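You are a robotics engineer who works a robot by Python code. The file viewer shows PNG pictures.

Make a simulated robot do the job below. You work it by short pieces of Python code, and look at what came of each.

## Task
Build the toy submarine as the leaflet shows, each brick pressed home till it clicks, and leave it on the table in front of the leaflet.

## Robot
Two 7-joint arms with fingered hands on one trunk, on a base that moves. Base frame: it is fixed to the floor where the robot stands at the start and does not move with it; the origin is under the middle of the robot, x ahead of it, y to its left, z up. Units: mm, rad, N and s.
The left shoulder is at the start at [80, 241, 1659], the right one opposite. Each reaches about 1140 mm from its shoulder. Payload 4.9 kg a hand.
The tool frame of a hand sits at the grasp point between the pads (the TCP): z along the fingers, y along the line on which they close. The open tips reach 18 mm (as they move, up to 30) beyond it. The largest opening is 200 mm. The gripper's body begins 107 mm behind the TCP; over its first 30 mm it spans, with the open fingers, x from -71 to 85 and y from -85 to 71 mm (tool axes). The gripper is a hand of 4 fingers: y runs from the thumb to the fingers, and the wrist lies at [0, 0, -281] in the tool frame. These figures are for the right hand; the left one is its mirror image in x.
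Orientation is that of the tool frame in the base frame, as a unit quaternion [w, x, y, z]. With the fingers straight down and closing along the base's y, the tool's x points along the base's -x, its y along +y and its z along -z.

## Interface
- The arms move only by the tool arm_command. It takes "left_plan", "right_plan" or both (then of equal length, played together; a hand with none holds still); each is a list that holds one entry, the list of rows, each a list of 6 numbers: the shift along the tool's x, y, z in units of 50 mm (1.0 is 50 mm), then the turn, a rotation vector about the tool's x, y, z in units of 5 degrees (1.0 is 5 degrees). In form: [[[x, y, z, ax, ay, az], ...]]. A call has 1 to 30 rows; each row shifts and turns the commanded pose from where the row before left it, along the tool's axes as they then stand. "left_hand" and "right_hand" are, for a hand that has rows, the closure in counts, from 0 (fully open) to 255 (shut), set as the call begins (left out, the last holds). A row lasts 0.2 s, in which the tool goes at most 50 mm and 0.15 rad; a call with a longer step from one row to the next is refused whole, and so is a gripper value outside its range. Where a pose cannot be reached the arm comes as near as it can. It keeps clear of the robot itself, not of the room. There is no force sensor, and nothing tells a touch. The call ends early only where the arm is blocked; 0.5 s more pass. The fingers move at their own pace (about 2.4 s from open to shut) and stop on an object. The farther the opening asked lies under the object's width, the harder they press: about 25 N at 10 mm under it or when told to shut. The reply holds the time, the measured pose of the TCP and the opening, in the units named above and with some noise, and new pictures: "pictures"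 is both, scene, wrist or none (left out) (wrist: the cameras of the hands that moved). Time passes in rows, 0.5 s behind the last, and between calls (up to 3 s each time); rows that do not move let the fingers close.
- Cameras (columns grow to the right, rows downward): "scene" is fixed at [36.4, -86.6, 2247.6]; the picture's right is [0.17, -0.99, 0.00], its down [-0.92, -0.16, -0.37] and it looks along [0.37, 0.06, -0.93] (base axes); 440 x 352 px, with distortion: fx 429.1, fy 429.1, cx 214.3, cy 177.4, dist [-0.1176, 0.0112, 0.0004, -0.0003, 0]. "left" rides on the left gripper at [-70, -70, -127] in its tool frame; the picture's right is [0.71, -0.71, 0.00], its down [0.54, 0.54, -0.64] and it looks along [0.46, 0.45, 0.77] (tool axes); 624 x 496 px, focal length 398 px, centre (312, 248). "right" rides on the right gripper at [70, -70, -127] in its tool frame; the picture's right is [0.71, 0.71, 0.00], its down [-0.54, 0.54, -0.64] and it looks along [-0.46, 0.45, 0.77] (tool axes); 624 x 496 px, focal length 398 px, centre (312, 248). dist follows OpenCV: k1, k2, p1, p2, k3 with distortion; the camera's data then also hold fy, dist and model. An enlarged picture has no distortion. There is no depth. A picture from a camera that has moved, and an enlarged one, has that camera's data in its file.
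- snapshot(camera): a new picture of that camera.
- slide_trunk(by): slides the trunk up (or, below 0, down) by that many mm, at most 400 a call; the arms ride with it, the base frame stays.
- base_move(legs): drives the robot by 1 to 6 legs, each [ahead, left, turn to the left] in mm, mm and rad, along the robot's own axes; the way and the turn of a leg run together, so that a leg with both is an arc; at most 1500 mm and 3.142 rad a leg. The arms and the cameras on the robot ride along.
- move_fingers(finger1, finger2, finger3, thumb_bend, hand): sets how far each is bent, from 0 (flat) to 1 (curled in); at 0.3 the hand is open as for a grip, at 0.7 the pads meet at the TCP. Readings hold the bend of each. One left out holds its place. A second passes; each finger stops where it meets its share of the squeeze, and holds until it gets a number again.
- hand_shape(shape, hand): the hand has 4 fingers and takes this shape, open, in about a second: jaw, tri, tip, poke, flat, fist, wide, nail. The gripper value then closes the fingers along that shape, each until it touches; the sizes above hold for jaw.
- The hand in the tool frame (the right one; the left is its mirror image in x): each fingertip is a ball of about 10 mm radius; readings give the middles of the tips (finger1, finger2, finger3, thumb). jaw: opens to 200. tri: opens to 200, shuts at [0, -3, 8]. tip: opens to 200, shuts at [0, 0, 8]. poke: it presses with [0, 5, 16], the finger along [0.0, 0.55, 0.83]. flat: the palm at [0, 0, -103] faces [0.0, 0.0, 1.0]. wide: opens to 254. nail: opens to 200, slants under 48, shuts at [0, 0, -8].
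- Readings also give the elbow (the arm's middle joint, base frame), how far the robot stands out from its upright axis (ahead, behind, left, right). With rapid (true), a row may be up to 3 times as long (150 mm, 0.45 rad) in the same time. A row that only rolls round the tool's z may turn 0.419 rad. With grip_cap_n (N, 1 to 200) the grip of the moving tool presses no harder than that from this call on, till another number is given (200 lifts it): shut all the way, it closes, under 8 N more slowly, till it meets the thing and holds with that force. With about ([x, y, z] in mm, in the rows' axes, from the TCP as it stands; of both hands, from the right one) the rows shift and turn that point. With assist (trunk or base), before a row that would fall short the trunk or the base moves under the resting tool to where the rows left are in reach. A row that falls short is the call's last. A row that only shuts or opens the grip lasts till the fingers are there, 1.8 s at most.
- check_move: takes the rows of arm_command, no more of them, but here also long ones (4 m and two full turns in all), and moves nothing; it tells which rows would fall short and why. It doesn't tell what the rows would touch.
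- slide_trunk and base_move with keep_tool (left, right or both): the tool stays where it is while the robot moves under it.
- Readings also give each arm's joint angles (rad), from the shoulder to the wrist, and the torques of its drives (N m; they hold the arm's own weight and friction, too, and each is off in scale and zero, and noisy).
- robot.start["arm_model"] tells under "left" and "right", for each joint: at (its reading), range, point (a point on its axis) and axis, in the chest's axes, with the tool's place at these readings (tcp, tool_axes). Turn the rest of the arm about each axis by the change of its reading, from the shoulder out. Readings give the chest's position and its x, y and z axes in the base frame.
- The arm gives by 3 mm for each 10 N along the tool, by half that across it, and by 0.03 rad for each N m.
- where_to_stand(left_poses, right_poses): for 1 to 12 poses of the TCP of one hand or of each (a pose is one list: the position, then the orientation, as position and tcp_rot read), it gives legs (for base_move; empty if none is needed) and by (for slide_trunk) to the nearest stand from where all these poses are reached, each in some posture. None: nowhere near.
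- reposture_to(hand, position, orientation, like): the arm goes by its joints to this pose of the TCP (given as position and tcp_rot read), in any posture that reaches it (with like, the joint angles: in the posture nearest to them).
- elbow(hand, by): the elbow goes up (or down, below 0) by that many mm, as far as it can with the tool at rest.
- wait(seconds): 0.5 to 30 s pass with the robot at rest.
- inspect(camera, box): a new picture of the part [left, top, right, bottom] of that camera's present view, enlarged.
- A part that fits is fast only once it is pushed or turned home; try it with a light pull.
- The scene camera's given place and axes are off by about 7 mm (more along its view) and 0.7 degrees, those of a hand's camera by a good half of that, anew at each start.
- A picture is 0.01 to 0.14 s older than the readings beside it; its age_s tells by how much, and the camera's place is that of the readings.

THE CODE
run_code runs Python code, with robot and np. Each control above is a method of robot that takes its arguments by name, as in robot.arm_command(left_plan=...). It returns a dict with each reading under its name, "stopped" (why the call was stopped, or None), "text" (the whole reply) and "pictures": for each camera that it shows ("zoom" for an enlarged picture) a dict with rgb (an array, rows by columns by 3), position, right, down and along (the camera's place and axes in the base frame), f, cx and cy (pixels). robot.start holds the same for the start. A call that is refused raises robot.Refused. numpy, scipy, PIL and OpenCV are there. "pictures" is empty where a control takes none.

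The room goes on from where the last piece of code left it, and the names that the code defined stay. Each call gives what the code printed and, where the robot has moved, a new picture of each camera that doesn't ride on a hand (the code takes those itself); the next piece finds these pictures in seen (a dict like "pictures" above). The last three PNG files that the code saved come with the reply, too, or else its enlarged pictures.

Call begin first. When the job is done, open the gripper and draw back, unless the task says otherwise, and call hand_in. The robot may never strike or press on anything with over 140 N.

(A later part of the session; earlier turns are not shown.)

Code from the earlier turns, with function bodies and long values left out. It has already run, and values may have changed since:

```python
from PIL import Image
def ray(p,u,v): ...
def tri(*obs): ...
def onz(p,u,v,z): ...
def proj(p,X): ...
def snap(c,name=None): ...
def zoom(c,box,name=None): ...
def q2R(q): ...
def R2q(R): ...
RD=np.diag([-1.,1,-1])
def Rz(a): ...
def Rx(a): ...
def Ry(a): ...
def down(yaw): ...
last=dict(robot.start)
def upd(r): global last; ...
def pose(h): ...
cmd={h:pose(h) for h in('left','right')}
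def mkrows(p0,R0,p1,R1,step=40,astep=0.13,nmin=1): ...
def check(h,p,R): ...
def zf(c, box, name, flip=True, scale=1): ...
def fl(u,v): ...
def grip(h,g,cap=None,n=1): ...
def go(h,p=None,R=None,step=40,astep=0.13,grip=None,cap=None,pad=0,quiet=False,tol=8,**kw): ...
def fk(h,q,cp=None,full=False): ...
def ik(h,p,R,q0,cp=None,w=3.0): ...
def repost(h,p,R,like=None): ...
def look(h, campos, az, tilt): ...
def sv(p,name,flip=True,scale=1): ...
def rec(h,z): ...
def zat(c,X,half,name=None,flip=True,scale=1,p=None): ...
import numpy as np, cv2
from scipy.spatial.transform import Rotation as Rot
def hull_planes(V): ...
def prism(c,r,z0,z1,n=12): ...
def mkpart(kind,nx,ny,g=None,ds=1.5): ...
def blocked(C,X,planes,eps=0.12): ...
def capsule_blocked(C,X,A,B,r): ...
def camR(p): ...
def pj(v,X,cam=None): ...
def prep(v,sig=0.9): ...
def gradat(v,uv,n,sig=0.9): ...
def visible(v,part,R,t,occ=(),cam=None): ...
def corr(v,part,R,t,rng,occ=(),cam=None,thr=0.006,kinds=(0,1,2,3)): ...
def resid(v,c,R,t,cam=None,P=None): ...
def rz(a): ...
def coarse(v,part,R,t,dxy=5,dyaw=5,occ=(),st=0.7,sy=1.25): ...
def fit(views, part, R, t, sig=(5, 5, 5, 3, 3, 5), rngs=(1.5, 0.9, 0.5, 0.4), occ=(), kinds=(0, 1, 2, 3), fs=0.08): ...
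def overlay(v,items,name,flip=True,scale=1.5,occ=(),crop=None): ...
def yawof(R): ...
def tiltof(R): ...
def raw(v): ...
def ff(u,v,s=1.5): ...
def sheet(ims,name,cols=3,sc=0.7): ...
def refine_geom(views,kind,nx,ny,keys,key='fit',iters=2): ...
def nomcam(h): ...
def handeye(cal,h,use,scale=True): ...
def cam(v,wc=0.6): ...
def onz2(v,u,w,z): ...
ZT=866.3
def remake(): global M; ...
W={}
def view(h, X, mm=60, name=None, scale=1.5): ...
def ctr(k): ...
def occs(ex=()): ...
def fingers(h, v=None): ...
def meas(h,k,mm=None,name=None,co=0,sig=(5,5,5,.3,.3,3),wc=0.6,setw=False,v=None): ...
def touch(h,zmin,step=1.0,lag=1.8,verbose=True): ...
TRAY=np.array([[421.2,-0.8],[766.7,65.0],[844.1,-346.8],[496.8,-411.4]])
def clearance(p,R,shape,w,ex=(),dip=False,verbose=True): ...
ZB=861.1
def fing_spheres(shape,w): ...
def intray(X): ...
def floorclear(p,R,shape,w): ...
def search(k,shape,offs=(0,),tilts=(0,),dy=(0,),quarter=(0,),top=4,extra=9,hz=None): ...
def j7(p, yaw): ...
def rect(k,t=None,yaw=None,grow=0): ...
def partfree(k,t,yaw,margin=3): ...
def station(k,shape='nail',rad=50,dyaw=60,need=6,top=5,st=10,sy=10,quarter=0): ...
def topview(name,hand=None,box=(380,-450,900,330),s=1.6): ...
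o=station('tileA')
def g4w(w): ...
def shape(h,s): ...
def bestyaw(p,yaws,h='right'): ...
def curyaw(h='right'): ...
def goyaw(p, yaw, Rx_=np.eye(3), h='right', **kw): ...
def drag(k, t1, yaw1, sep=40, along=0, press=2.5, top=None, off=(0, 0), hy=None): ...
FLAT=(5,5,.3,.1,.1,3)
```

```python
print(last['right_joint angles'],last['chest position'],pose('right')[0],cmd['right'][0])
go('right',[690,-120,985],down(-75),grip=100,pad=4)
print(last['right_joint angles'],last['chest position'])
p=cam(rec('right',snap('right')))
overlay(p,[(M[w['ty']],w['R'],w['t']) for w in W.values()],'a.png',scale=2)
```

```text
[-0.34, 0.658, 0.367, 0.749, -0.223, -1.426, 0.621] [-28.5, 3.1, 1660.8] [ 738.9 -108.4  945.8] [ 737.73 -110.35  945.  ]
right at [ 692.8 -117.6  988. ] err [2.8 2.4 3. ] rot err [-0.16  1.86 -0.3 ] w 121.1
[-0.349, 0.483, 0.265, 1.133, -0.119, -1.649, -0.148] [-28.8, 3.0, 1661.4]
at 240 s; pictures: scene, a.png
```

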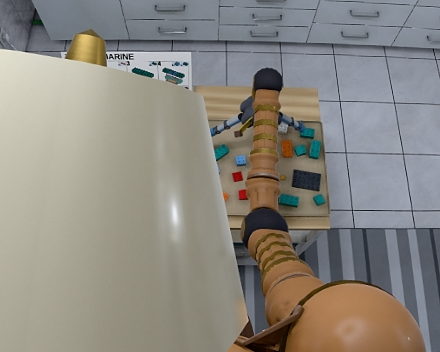

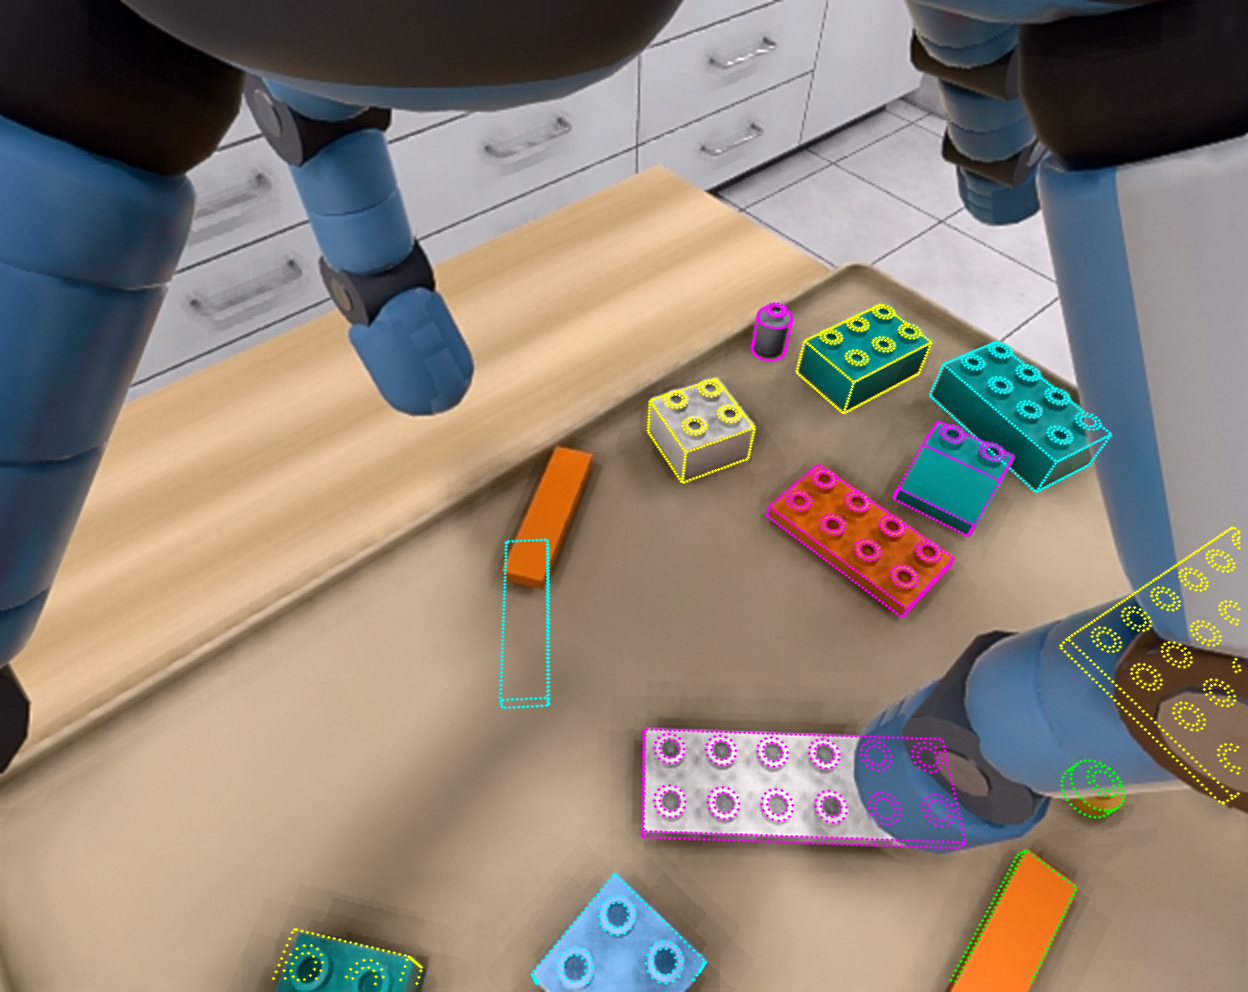

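```python
r=upd(robot.slide_trunk(by=-70,keep_tool='both'));print(r['text'])
ERR={'left':[],'right':[]}
def go(h,p=None,R=None,step=40,astep=0.13,grip=None,cap=None,pad=0,quiet=False,tol=8,chk=True,**kw):
    p0,R0=cmd[h]
    p1=p0 if p is None else np.array(p,float);R1=R0 if R is None else R
    rows=mkrows(p0,R0,p1,R1,step,astep)+[[0.]*6]*pad
    ok=True
    for i in range(0,len(rows),30):
        a={h+'_plan':[rows[i:i+30]]}
        if chk:
            t=robot.check_move(**a)['text']
            if 'every row is in reach' not in t:
                if i>0:cmd[h]=pose(h)
                raise RuntimeError('check: '+t.split('\n')[0]+' to '+str(p1))
        if grip is not None: a[h+'_hand']=int(grip)
        if cap is not None: a['grip_cap_n']=cap
        a.update(kw)
        r=upd(robot.arm_command(**a));t=r['text']
        if r.get('stopped') or 'short' in t or 'blocked' in t:
            cmd[h]=pose(h);raise RuntimeError('!! '+str([l for l in t.split('\n') if 'short' in l or 'block' in l or 'stop' in l])+str(r.get('stopped')))
    pm,Rm=pose(h)
    if np.linalg.norm(pm-p1)>tol: print('!! off by',pm-p1)
    cmd[h]=(p1,R1);e=np.r_[pm-p1,np.degrees(Rot.from_matrix(Rm@R1.T).as_rotvec())];ERR[h].append(e)
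    if not quiet: print(h,'at',pm,'err',e[:3].round(1),'rot err',e[3:].round(2),'w',last[h+'_width'])
    r['ok']=ok
    return r
def resync(h,n=8):
    cmd[h]=pose(h);p,R=cmd[h];E=[]
    for i in range(n):
        go(h,p+[0,0,6*(1-i%2)],R,quiet=True,chk=False,pad=1);E.append(ERR[h][-1])
    e=np.mean(E,0);print('resync',e,np.std(E,0))
    cmd[h]=(cmd[h][0]+e[:3],Rot.from_rotvec(np.radians(e[3:])).as_matrix()@cmd[h][1])
resync('right',12)
go('right',[700,-120,960],down(-75),pad=1)
cmd['left']=pose('left')
X=np.array([onz2(p,*ff(*a,2),ZT+6.4) for a in [(574,450),(527,572)]]);d=X[0]-X[1]
W['tileA'].update(t=np.r_[X.mean(0)[:2],ZT],R=rz(np.degrees(np.arctan2(d[1],d[0]))))
v=meas('right','tileA',co=4,name='a.png',sig=FLAT,setw=True)
v=meas('right','wpl',co=3,sig=(5,5,5,.3,.3,3));print(W['wpl']['t'])
print(last['right_joint angles'])
```

```text
time_s: 241.3
left_position: [350.4, 476.9, 986.9]
left_tcp_rot: [0.163, 0.974, -0.059, 0.145]
left_width: 253.4
left_shape: wide
left_bend: [0.11, 0.11, 0.11, 0.0]
left_fingertips: [[-138.4, 0.1, -9.5], [-0.1, 138.3, -9.0], [138.5, -0.4, -9.4], [0.0, -137.1, -12.1]]
left_joint angles: [-0.56, -0.496, 1.147, 2.012, 0.878, -1.672, -2.065]
left_joint torques: [-0.23, -7.26, 4.81, 9.7, 0.97, 0.23, -0.06]
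left_elbow: [-67.6, 377.2, 1189.2]
right_position: [693.5, -117.0, 985.9]
right_tcp_rot: [-0.012, 0.611, 0.791, -0.01]
right_width: 121.2
right_shape: tip
right_bend: [0.0, 0.46, 0.0, 0.46]
right_fingertips: [[146.1, -0.3, -12.8], [0.5, 71.3, 8.3], [-145.6, 0.6, -13.8], [-0.4, -70.7, 8.1]]
right_joint angles: [-0.365, 0.487, 0.274, 1.292, -0.126, -1.81, -0.159]
right_joint torques: [0.76, 30.07, -2.4, 12.0, -0.1, -0.22, 0.1]
right_elbow: [311.8, -164.6, 1212.8]
trunk travel left (down, up): [-607.0, 233.0]
robot x, y, heading: [0.9, 1.6, -0.001]
stands out: [801.0, 305.0, 632.0, 339.0]
chest position: [-27.0, 3.4, 1593.6]
chest axes: [[0.9999, 0.0, 0.017], [0.0, 1.0, -0.0016], [-0.017, 0.0016, 0.9999]]
resync [-0.51 -1.09  0.38 -0.1   0.01 -0.06] [0.78 0.57 0.67 0.04 0.06 0.07]
right at [ 700.3 -119.1  960.8] err [0.3 0.9 0.8] rot err [0.07 0.09 0.37] w 121.4
tileA [ 781.91 -137.94  866.54] yaw -45.50 tilt [-0.02 -0.04] 165 0.047 [0.2  0.1  0.27]
wpl [ 649.3  -156.7   866.54] yaw -121.90 tilt [-0.01 -0.31] 322 0.065 [0.09 0.1  0.32]
[ 648.75 -157.53  866.3 ]
[-0.353, 0.476, 0.264, 1.244, -0.117, -1.724, -0.166]
at 249 s; pictures: scene, a.png
```

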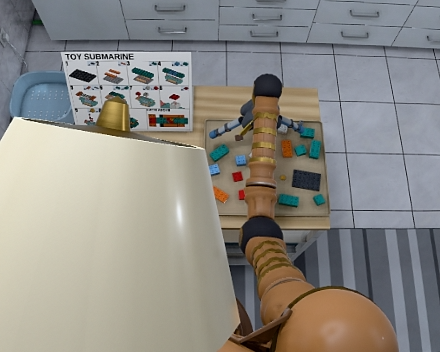

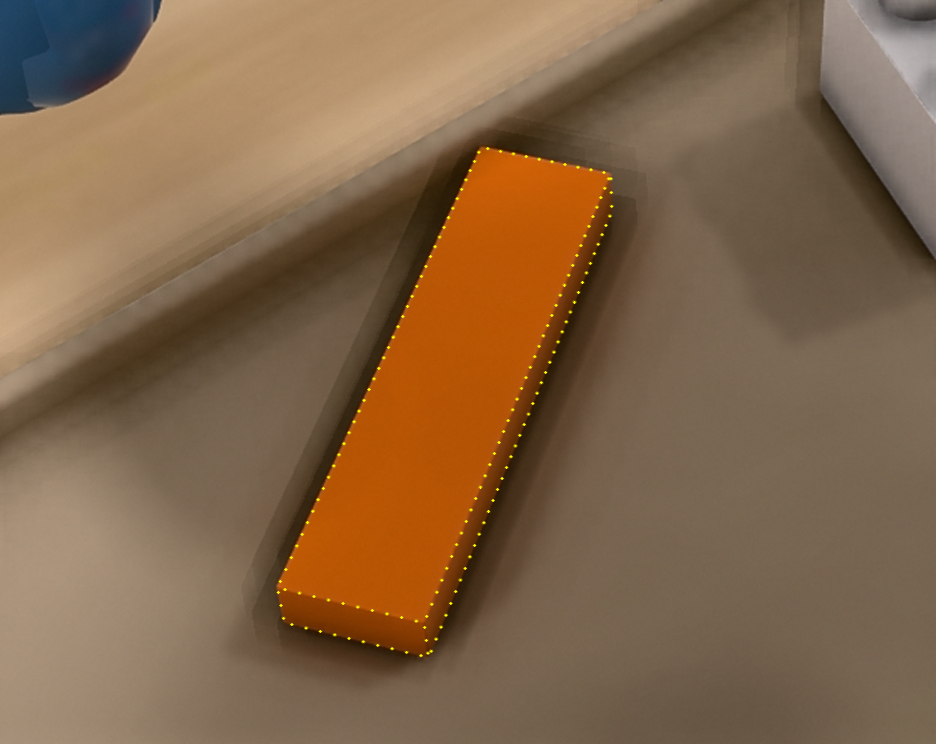

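```python
drag('tileA',[733,-108,ZT],-29,sep=34,off=(-6,0))
v=meas('right','tileA',co=8,name='a.png',sig=FLAT,setw=True)
r=search('tileA','nail',tilts=(-1,0,1))
```

```text
clear: [('rim1', 3.5, (0, 19)), ('oplB', 20.5, (-143, 0)), ('w22', 29.0, (0, 36)), ('slA', 38.5, (-143, 0))]
  clear: [('rim1', 18.7, (0, 28)), ('oplB', 22.7, (-143, 0)), ('wpl', 39.2, (-143, 0)), ('base', 43.1, (-143, 0))]
  clear: [('rim1', 25.5, (143, 0)), ('oplB', 26.1, (-143, 0)), ('wpl', 27.0, (0, -19)), ('blueB', 35.8, (0, -36))]
touch 895.4/895.5 893.9/892.8 892.4/891.2 890.9/890.6 889.4/889.2 887.9/888.4 886.4/889.0
right at [ 724.9 -104.4  888.8] err [-2.9  0.7  2.3] rot err [ 0.22 -0.14  0.18] w 14.4
tileA [ 740.74 -105.93  866.54] yaw -37.43 tilt [-0. -0.] 66 0.149 [0.37 0.33 0.3 ]
tileA c -3.9 q 0 off 0 tilt 0 dyaw 0  clear: [('t24a', -3.9, (143, 0)), ('rim1', 9.0, (0, 47)), ('blueA', 16.1, (143, 0)), ('wpl', 21.1, (0, -47))]
tileA c -3.9 q 0 off 0 tilt 1 dyaw 0  clear: [('t24a', -3.9, (143, 0)), ('rim1', 8.9, (0, 47)), ('blueA', 16.4, (143, 0)), ('wpl', 21.3, (0, -47))]
tileA c -4.6 q 0 off 0 tilt -1 dyaw 0  clear: [('t24a', -4.6, (132, 0)), ('rim1', 9.2, (0, 47)), ('blueA', 15.9, (143, 0)), ('wpl', 20.8, (0, -47))]
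at 264 s; pictures: scene, a.png
```

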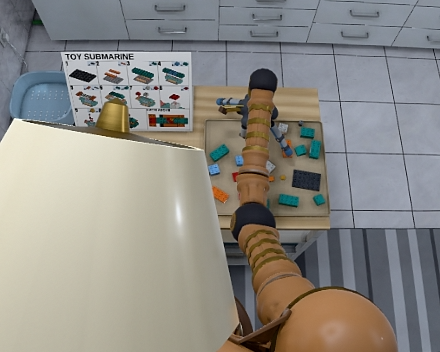

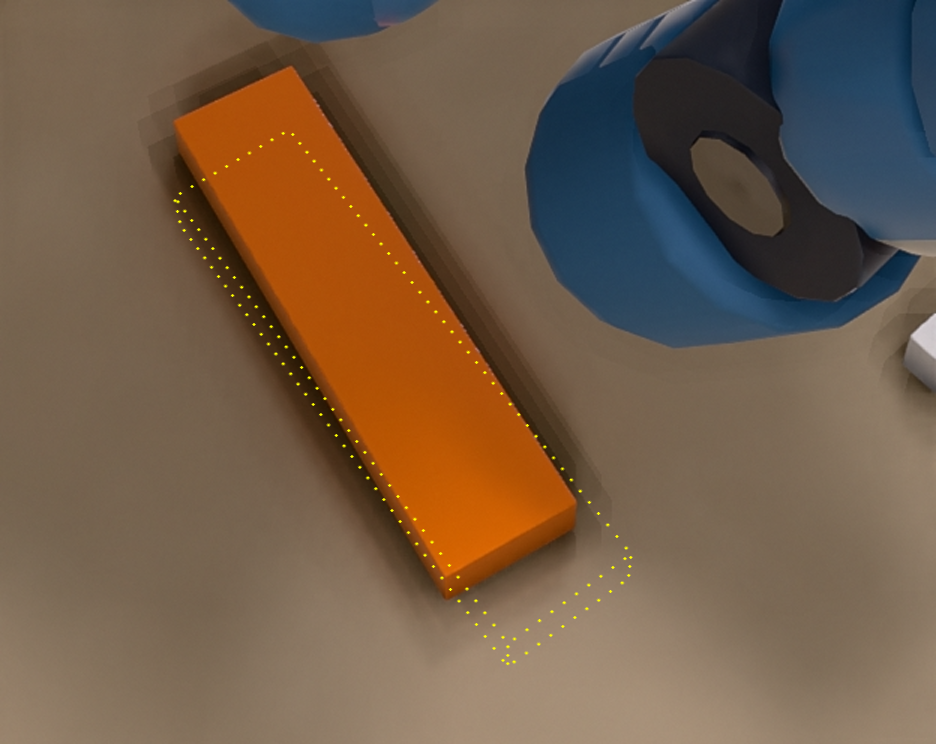

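```python
def reclick(k,v,px,s=1.5,z=None):
    # px: two points (flipped picture at scale s): -x end and +x end of the top face
    m=M[W[k]['ty']];X=np.array([onz2(v,*ff(*a,s),(z or ZT)+m['h']) for a in px]);d=X[1]-X[0]
    W[k].update(t=np.r_[X.mean(0)[:2],z or ZT],R=rz(np.degrees(np.arctan2(d[1],d[0]))))
reclick('tileA',v,[(510,536),(234,94)])
v=meas('right','tileA',co=3,name='a.png',sig=FLAT,setw=True,v=v)
r=search('tileA','nail',tilts=range(-4,5),offs=(-6,-3,0,3,6))
o=station('tileA',rad=30,dyaw=20,st=5,sy=5)
```

```text
tileA [ 746.07 -112.5   866.46] yaw -42.99 tilt [-0.02 -0.01] 162 0.029 [0.07 0.13 0.29]
tileA c -6.8 q 0 off 0 tilt 4 dyaw 0  clear: [('t24a', -6.8, (143, 0)), ('rim1', 2.3, (0, 47)), ('w22', 23.5, (-120, 0)), ('wpl', 25.4, (0, -47))]
tileA c -6.8 q 0 off -3 tilt 4 dyaw 0  clear: [('t24a', -6.8, (143, 0)), ('rim1', 3.9, (0, 47)), ('w22', 21.6, (-120, 0)), ('wpl', 22.5, (0, -47))]
tileA c -6.8 q 0 off 3 tilt 4 dyaw 0  clear: [('t24a', -6.8, (143, 0)), ('rim1', 0.9, (0, 47)), ('w22', 25.6, (-120, 0)), ('wpl', 28.4, (0, -47))]
tileA c -6.8 q 0 off -6 tilt 4 dyaw 0  clear: [('t24a', -6.8, (143, 0)), ('rim1', 5.4, (0, 47)), ('wpl', 19.6, (0, -47)), ('w22', 19.8, (-120, 0))]
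tileA 0 0 10  clear: [('t24a', 6.9, (132, 0)), ('rim1', 7.6, (0, 47)), ('blueB', 10.8, (128, 0)), ('blueA', 24.6, (143, 0))]
tileA -5 0 10  clear: [('t24a', 10.1, (132, 0)), ('blueB', 12.1, (128, 0)), ('rim1', 12.2, (0, 47)), ('blueA', 21.4, (143, 0))]
tileA -5 -5 10  clear: [('blueB', 7.3, (128, 0)), ('rim1', 13.0, (0, 47)), ('t24a', 13.7, (132, 0)), ('blueA', 25.6, (143, 0))]
tileA -5 5 10  clear: [('t24a', 6.5, (132, 0)), ('rim1', 11.3, (0, 47)), ('blueB', 16.8, (128, 0)), ('blueA', 17.5, (143, 0))]
tileA 0 5 15  clear: [('blueB', 7.9, (128, 0)), ('rim1', 9.6, (0, 47)), ('t24a', 14.2, (132, 0)), ('blueA', 25.5, (143, 0))]
at 264 s; pictures: a.png
```

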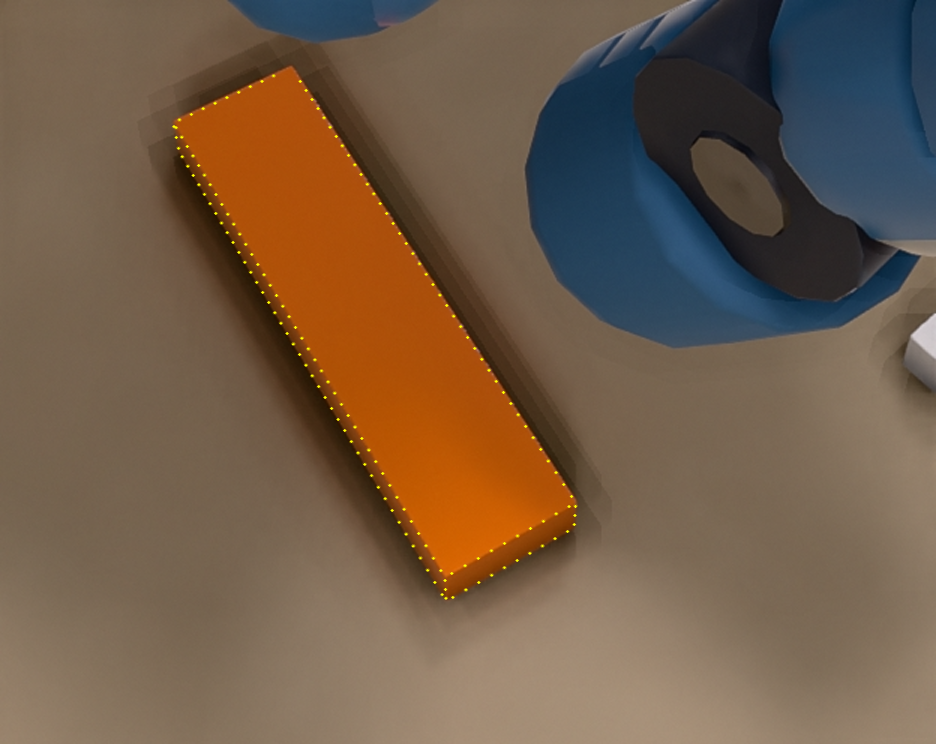

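```python
drag('tileA',[738,-111,ZT],-30,sep=46,press=3)
v=meas('right','tileA',co=8,name='a.png',sig=FLAT,setw=True)
r=search('tileA','nail',tilts=(-1,0,1,2))
```

```text
clear: [('rim1', 21.8, (0, 34)), ('wpl', 23.9, (-143, 0)), ('oplB', 33.8, (-143, 0)), ('yel', 40.0, (-143, 0))]
  clear: [('rim1', 22.6, (0, 34)), ('oplB', 26.9, (-143, 0)), ('wpl', 31.1, (-143, 0)), ('base', 44.5, (-143, 0))]
  clear: [('oplB', 22.7, (-143, 0)), ('rim1', 23.5, (0, 34)), ('wpl', 28.6, (0, -25)), ('blueB', 40.6, (0, -42))]
touch 895.4/895.4 893.9/893.8 892.4/892.5 890.9/891.1 889.4/890.8 887.9/889.4 886.4/888.1 885.9/888.8
right at [ 738.7 -109.9  888.9] err [0.7 1.1 3.1] rot err [ 0.11 -0.2   0.26] w 27.0
tileA [ 745.8  -110.33  866.46] yaw -38.61 tilt [0. 0.] 96 0.139 [0.1  0.14 0.29]
tileA c -6.9 q 0 off 0 tilt 0 dyaw 0  clear: [('t24a', -6.9, (143, 0)), ('rim1', 4.7, (0, 47)), ('blueA', 23.3, (143, 0)), ('blueB', 23.9, (132, 0))]
tileA c -6.9 q 0 off 0 tilt 1 dyaw 0  clear: [('t24a', -6.9, (143, 0)), ('rim1', 4.5, (0, 47)), ('blueA', 23.6, (143, 0)), ('blueB', 24.0, (132, 0))]
tileA c -6.9 q 0 off 0 tilt -1 dyaw 0  clear: [('t24a', -6.9, (132, 0)), ('rim1', 4.8, (0, 47)), ('blueA', 23.0, (143, 0)), ('blueB', 23.7, (120, 0))]
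tileA c -6.9 q 0 off 0 tilt 2 dyaw 0  clear: [('t24a', -6.9, (143, 0)), ('rim1', 4.4, (0, 47)), ('blueA', 23.9, (143, 0)), ('blueB', 24.3, (132, 0))]
at 273 s; pictures: scene, a.png
```

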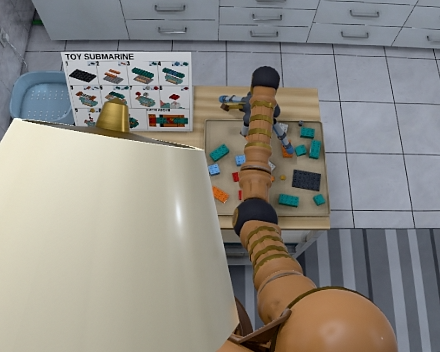

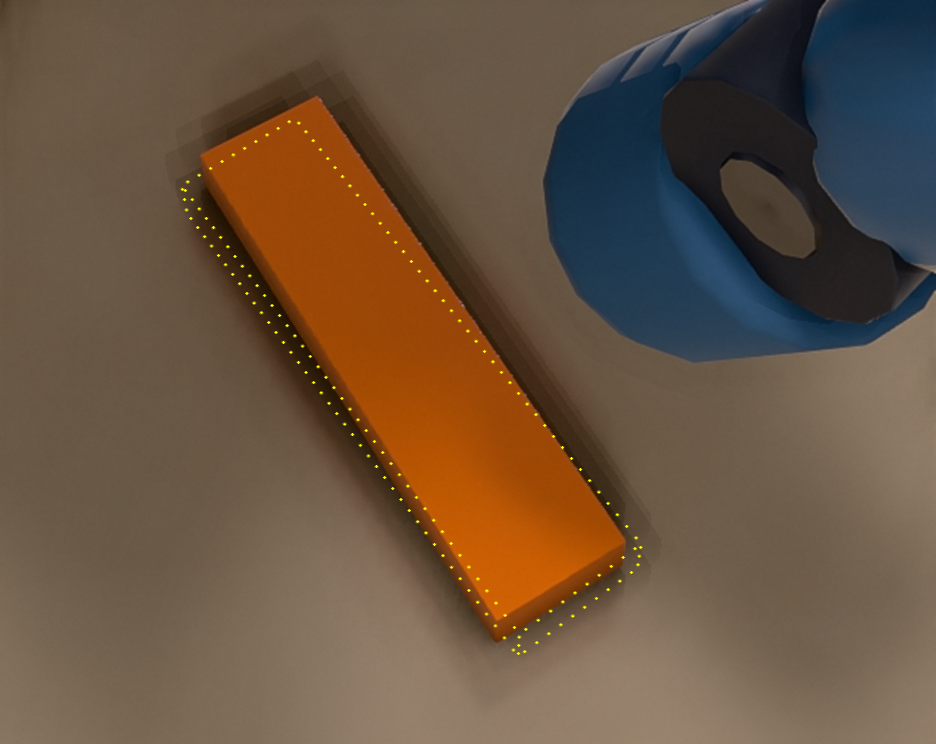

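```python
reclick('tileA',v,[(562,581),(260,127)])
v=meas('right','tileA',co=3,sig=FLAT,setw=True,v=v)
t=W['tileA']['t'];hy=-32
shape('right','nail')
goyaw([t[0],t[1],930],hy,grip=g4w(27),cap=5,pad=8)
v=meas('right','tileA',co=3,sig=FLAT,setw=True);t=W['tileA']['t']
clearance(t+[0,0,0],down(hy),'nail',27,ex=['tileA'],dip=True)
go('right',[t[0],t[1],874],step=15,pad=2);print(last['right_fingertips'])
zm=touch('right',862,step=1.2);print(last['right_fingertips'])
v=view('right',ctr('tileA'),55,'a.png')
```

```text
tileA [ 746.28 -112.38  866.54] yaw -42.96 tilt [-0.02 -0.01] 165 0.03 [0.06 0.12 0.26]
right at [ 746.5 -112.7  929.8] err [ 0.2 -0.3 -0.2] rot err [ 0.13 -0.39 -0.16] w 26.8
tileA [ 746.1  -112.23  866.64] yaw -43.05 tilt [ 0.02 -0.01] 125 0.048 [0.13 0.08 0.29]
  clear: [('rim1', 7.4, (0, 48)), ('t24a', 8.8, (132, 0)), ('blueB', 9.4, (128, 0)), ('blueA', 25.1, (143, 0))]
right at [ 746.7 -112.3  875. ] err [ 0.6 -0.1  1. ] rot err [ 0.13 -0.39 -0.16] w 26.8
[[146.5, -0.2, -12.9], [0.3, 23.6, -8.1], [-144.4, 0.0, -11.5], [0.6, -23.1, -8.2]]
touch 872.8/872.9 871.6/872.4 870.4/871.3 869.2/870.2 868.0/868.6 866.8/868.1 865.6/867.6
[[146.5, -0.2, -12.9], [0.3, 23.6, -8.1], [-144.4, 0.0, -11.5], [0.6, -23.1, -8.2]]
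at 284 s; pictures: scene, a.png
```

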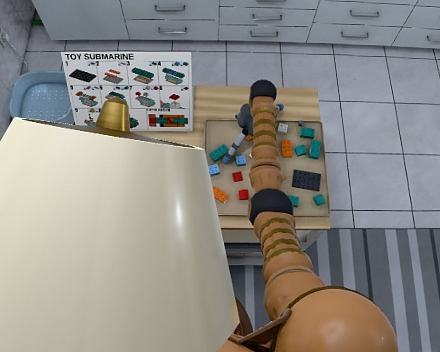

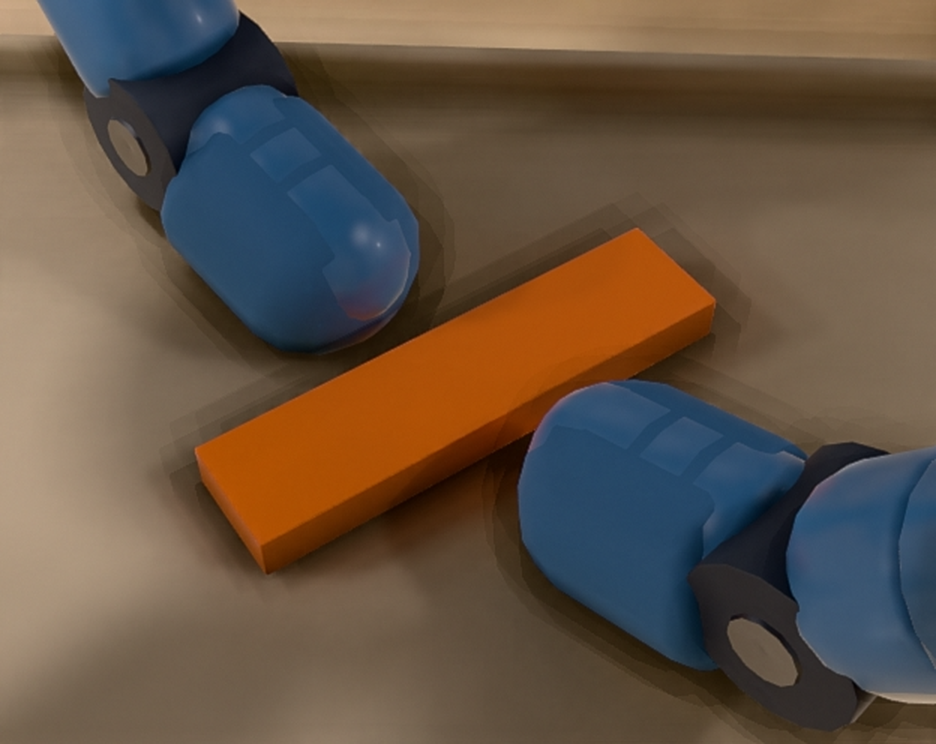

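```python
r=grip('right',255,cap=5,n=8);print(r['right_width'],r['right_fingertips'],r['right_position'])
v0=view('right',ctr('tileA'),55,'a.png')
go('right',[t[0],t[1],890],step=8,pad=2);print(last['right_fingertips'])
v=view('right',cmd['right'][0],55,'b.png')
z=view('left',cmd['right'][0],90,'c.png')
```

```text
0.1 [[139.4, 0.6, -8.2], [0.1, 6.2, -8.5], [-137.9, 0.1, -6.2], [-0.9, -7.0, -7.5]] [745.9, -110.0, 866.3]
right at [ 745.1 -112.1  891.3] err [-1.   0.1  1.3] rot err [ 0.13 -0.39 -0.16] w 0.1
[[121.0, -0.1, 3.1], [0.2, 5.5, -8.8], [-120.5, 0.3, 4.5], [0.5, -8.3, -9.4]]
at 288 s; pictures: scene, a.png, b.png, c.png
```

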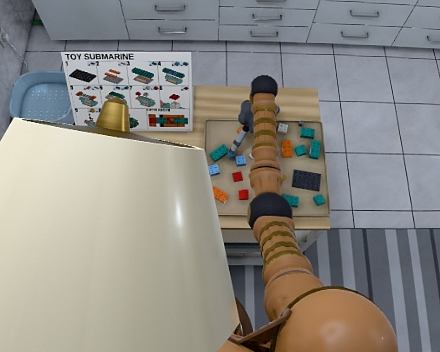

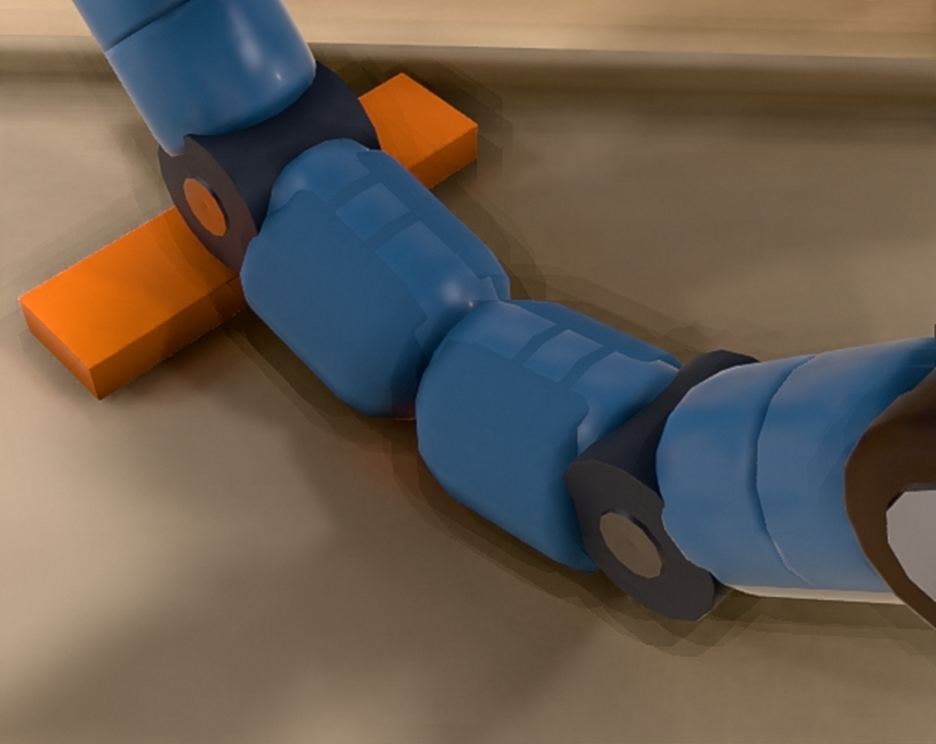

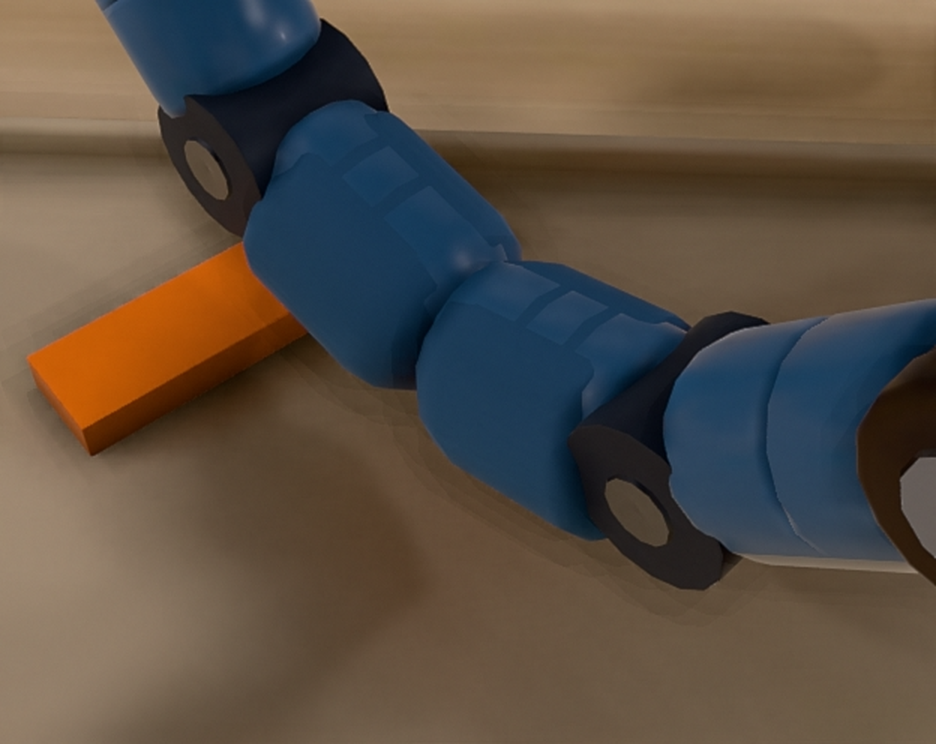

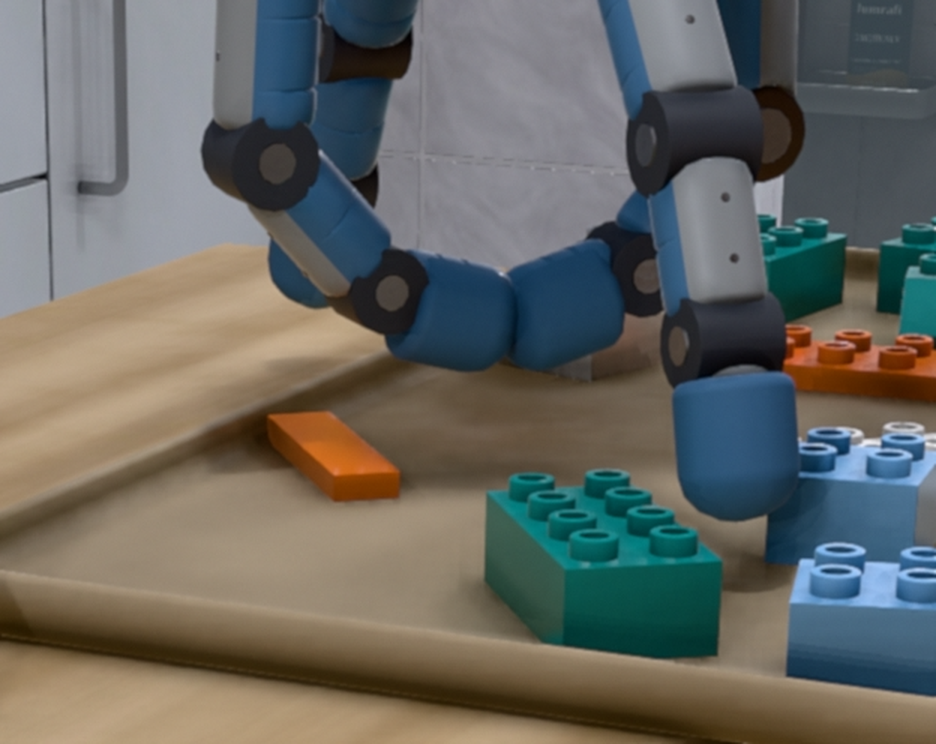

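```python
go('right',[t[0]-10,t[1]+20,945],step=15,pad=2);print(last['right_fingertips'])
for i in range(3): r=upd(robot.wait(seconds=0.5));print(r['right_fingertips'],r['right_bend'])
grip('right',110,n=10)
p=cam(rec('right',snap('right')))
overlay(p,[(M[w['ty']],w['R'],w['t']) for w in W.values()],'a.png',scale=1.5)
```

```text
right at [735.  -91.7 947. ] err [-1.1  0.5  2. ] rot err [ 0.13 -0.39 -0.16] w 0.1
[[121.0, -0.1, 3.1], [0.2, 5.5, -8.8], [-120.5, 0.3, 4.5], [0.5, -8.3, -9.4]]
[[121.0, -0.1, 3.1], [0.2, 5.5, -8.8], [-120.5, 0.3, 4.5], [0.5, -8.3, -9.4]] [0.22, 0.76, 0.22, 0.87]
[[121.0, -0.1, 3.1], [0.2, 5.5, -8.8], [-120.5, 0.3, 4.5], [0.5, -8.3, -9.4]] [0.22, 0.76, 0.22, 0.87]
[[121.0, -0.1, 3.1], [0.2, 5.5, -8.8], [-120.5, 0.3, 4.5], [0.5, -8.3, -9.4]] [0.22, 0.76, 0.22, 0.87]
at 294 s; pictures: scene, a.png
```

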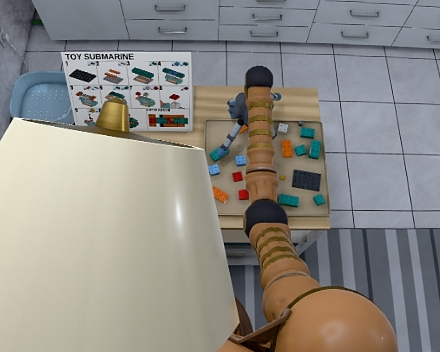

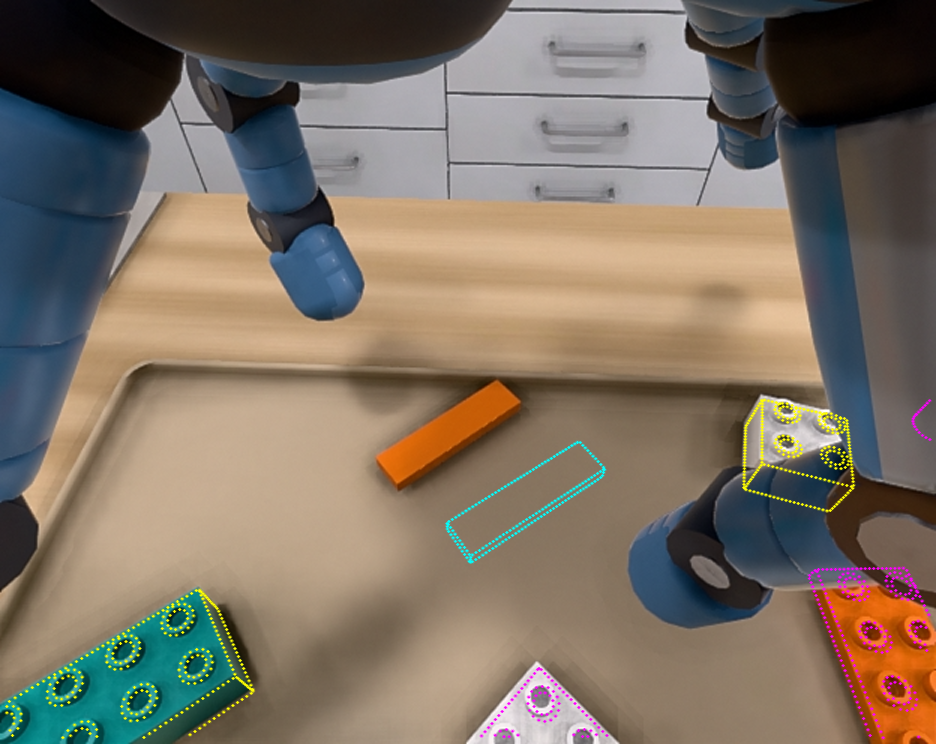

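```python
reclick('tileA',p,[(388,470),(509,390)])
v=meas('right','tileA',co=3,sig=(5,5,.3,1,1,3),setw=True)
HELD={}
def inhand(k,name=None,co=True,mm=None,sig=(3,3,3,4,4,4),h='right'):
    # pose of the held part in the tool frame, from the hand's own camera
    m=M[W[k]['ty']];Rh,th=HELD[k];p,R=cmd[h];X=p+R@(th+Rh@[0,0,m['h']/2]);mm=mm or max(32,m['nx']*8*1.2+12)
    v=view(h,X,mm);P0,R0=v['P0'],v['R0'];oc=fingers(h,v);Rw,tw=R0@Rh,P0+R0@th;rnd=m['kind'] in('round','rplate');sig=list(sig)
    if rnd:sig[5]=.01
    if co:Rw,tw=coarse(v,m,Rw,tw,2.1,0 if rnd else 2.5,oc)
    Rw,tw,info=fit([v],m,Rw,tw,sig=sig,occ=oc,rngs=(2,1.5,1,.6,.4));HELD[k]=(R0.T@Rw,R0.T@(tw-P0));v['fit']=(Rw,tw)
    print('in hand',k,HELD[k][1],'rel yaw %.2f'%(yawof(Rw)-yawof(R0@RD)),'tilt(world)',tiltof(Rw),'z %.1f'%tw[2],info)
    if name:overlay(v,[(m,Rw,tw)],name,occ=oc)
    return v
def hover(k,sh,q=0,hy=None,open_=10,z=940,name=None,co=4):
    w=W[k];m=M[w['ty']];y=yawof(w['R'])+q;hy=hy if hy is not None else bestyaw(w['t'],[y,y+180]);wd=(m['ny'] if q%180==0 else m['nx'])*16+open_
    if cmd['right'][0][2]<935:go('right',cmd['right'][0]*[1,1,0]+[0,0,940],quiet=True)
    shape('right',sh);goyaw([w['t'][0],w['t'][1],z],hy,grip=g4w(wd),cap=20,pad=3,quiet=True);grip('right',g4w(wd),n=2)
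    v=meas('right',k,co=co,sig=FLAT,setw=True,name=name);w['t'][2]=ZT if intray([w['t']])[0] else ZB
    if m['kind'] not in('round','rplate'):
        y=yawof(w['R'])+q;hy=hy+((y-hy+90)%180-90)
    return hy,wd
def pick(k,hz=22,q=0,off=0,hy=None,cap=15,open_=10,tilt=0,name='a.png',need=0):
    hy,wd=hover(k,'tip',q,hy,open_);w=W[k];p=w['t']+rz(yawof(w['R'])+q)@[off,0,hz];R=down(hy)@Ry(tilt)
    c=clearance(p,R,'tip',wd,ex=[k]);assert c>need,'no room'
    go('right',p+[0,0,25],R,quiet=True);go('right',p,R,step=10,pad=1)
    r=grip('right',255,cap=cap,n=6);print('closed',r['right_width'],r['right_fingertips'],r['right_position'])
    HELD[k]=(R.T@w['R'],R.T@(w['t']-p))
    go('right',p+[0,0,16],R,step=8,quiet=True);go('right',p+[0,0,60],R,step=20,pad=2)
    return inhand(k,name)
search('t24a','tip',hz=23)
v=pick('t24a',hz=23)
z=view('left',cmd['right'][0],90,'c.png')
```

```text
tileA [769.13 -76.04 866.37] yaw -38.60 tilt [ 0.34 -0.57] 165 0.027 [0.19 0.08 0.27]
t24a c 12.3 q 0 off 0 tilt 0 dyaw 0  clear: [('rim0', 12.3, (0, 42)), ('blueB', 20.1, (0, -50)), ('blueA', 21.9, (0, -32)), ('tileA', 27.1, (-143, 0))]
t24a [648.04  -5.24 866.02] yaw -41.57 tilt [0.03 0.03] 371 0.037 [0.09 0.04 0.15]
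  clear: [('rim0', 11.6, (0, 42)), ('blueB', 20.6, (0, -50)), ('blueA', 21.3, (0, -33)), ('tileA', 27.0, (-143, 0))]
right at [646.9  -4.9 890.5] err [-1.1  0.3  1.2] rot err [0.04 0.11 0.1 ] w 42.2
closed 13.0 [[128.6, -0.1, -1.0], [-0.5, 9.0, 2.7], [-128.5, -0.2, -1.0], [0.0, -6.0, 4.2]] [649.3, -2.3, 898.1]
right at [647.1  -3.8 951.4] err [-0.9  1.4  2.1] rot err [0.04 0.11 0.35] w 0.0
in hand t24a [ 1.31 -2.11 22.26] rel yaw 0.27 tilt(world) [1.94 1.5 ] z 928.0 {'n': 61, 'med': 0.147, 'sd': array([0.55, 0.22, 0.71, 0.76, 0.6 , 0.31])}
at 305 s; pictures: scene, a.png, c.png
```

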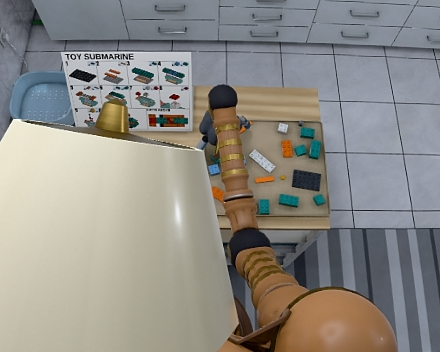

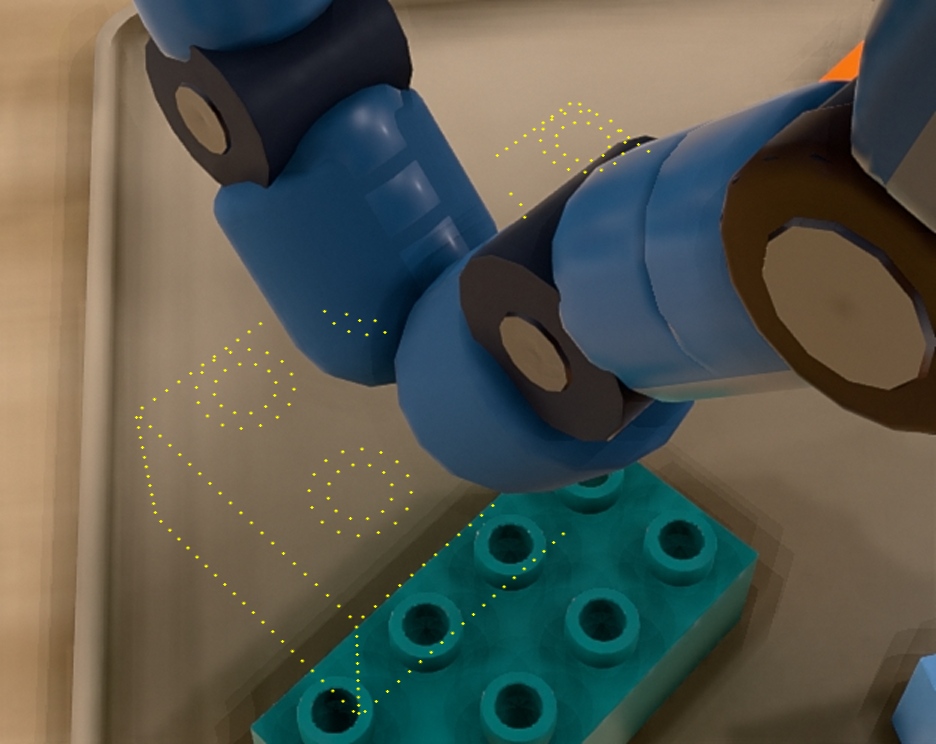

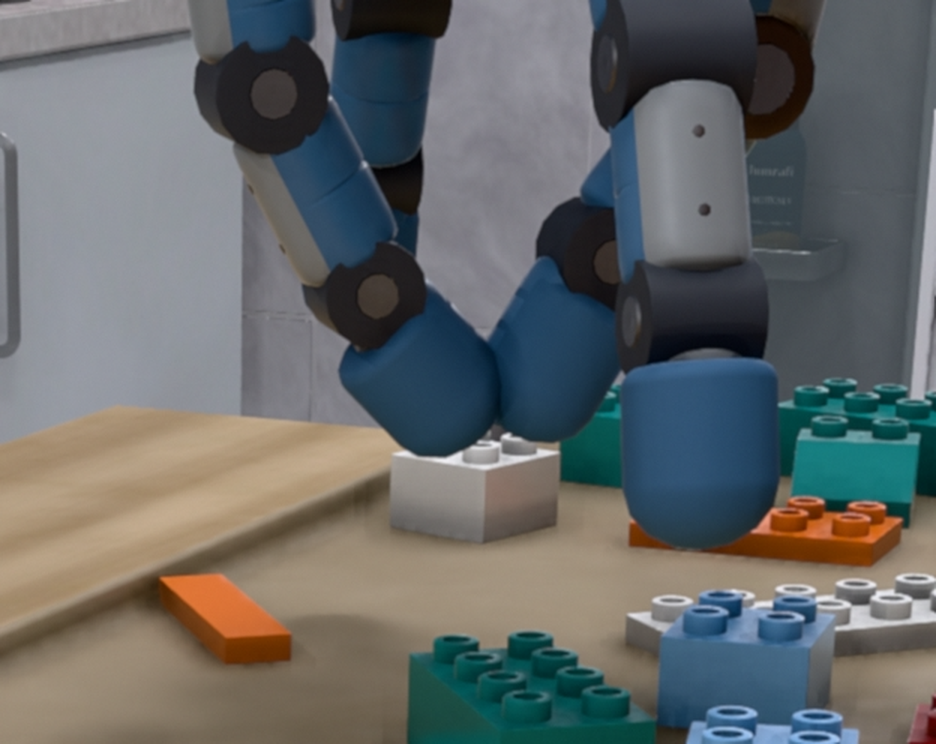

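```python
k='t24a';HELD.clear()
hy,wd=hover(k,'tip',co=8);w=W[k];p=w['t']+[0,0,18.8];R=down(hy)
clearance(p,R,'tip',wd,ex=[k],dip=True)
go('right',p+[0,0,25],R,quiet=True);go('right',p,R,step=10,pad=1)
for g,cap in ((g4w(34),5),(g4w(28),5),(g4w(28),5),(g4w(24),8),(g4w(24),8)):
    r=grip('right',g,cap=cap,n=3);print(g,cap,r['right_width'],r['right_fingertips'],r['right_position'])
v=view('right',ctr(k),55,'a.png')
z=view('left',cmd['right'][0],90,'c.png')
```

```text
t24a [642.38 -11.33 865.75] yaw -39.81 tilt [0.01 0.03] 297 0.041 [0.09 0.04 0.17]
  clear: [('rim0', 12.1, (0, 42)), ('blueB', 14.3, (0, -50)), ('tileA', 17.1, (-128, 0)), ('blueA', 23.1, (0, -33))]
right at [640.4 -10.9 886.6] err [-2.   0.4  1.5] rot err [ 0.    0.   -0.07] w 42.9
212 5 34.2 [[136.8, 0.1, -6.4], [-0.2, 23.3, 6.4], [-137.1, 0.1, -6.1], [-0.2, -24.0, 6.6]] [641.4, -11.3, 890.5]
219 5 30.6 [[140.9, -0.3, -9.7], [-0.6, 22.1, 6.9], [-141.9, -0.1, -10.3], [0.8, -23.5, 7.2]] [641.3, -11.5, 890.4]
219 5 31.4 [[126.9, -0.1, 0.2], [-0.3, 19.9, 4.8], [-121.2, 0.2, 2.6], [0.0, -20.5, 6.3]] [641.8, -10.8, 893.2]
224 8 31.6 [[127.5, -0.2, 0.2], [0.3, 18.7, 4.9], [-128.3, 0.0, -0.1], [0.0, -20.5, 6.3]] [641.8, -10.7, 893.3]
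224 8 31.6 [[128.6, -0.8, -0.4], [0.3, 18.7, 4.9], [-128.3, 0.0, -0.1], [0.0, -20.5, 6.3]] [641.8, -10.7, 893.3]
at 315 s; pictures: scene, a.png, c.png
```

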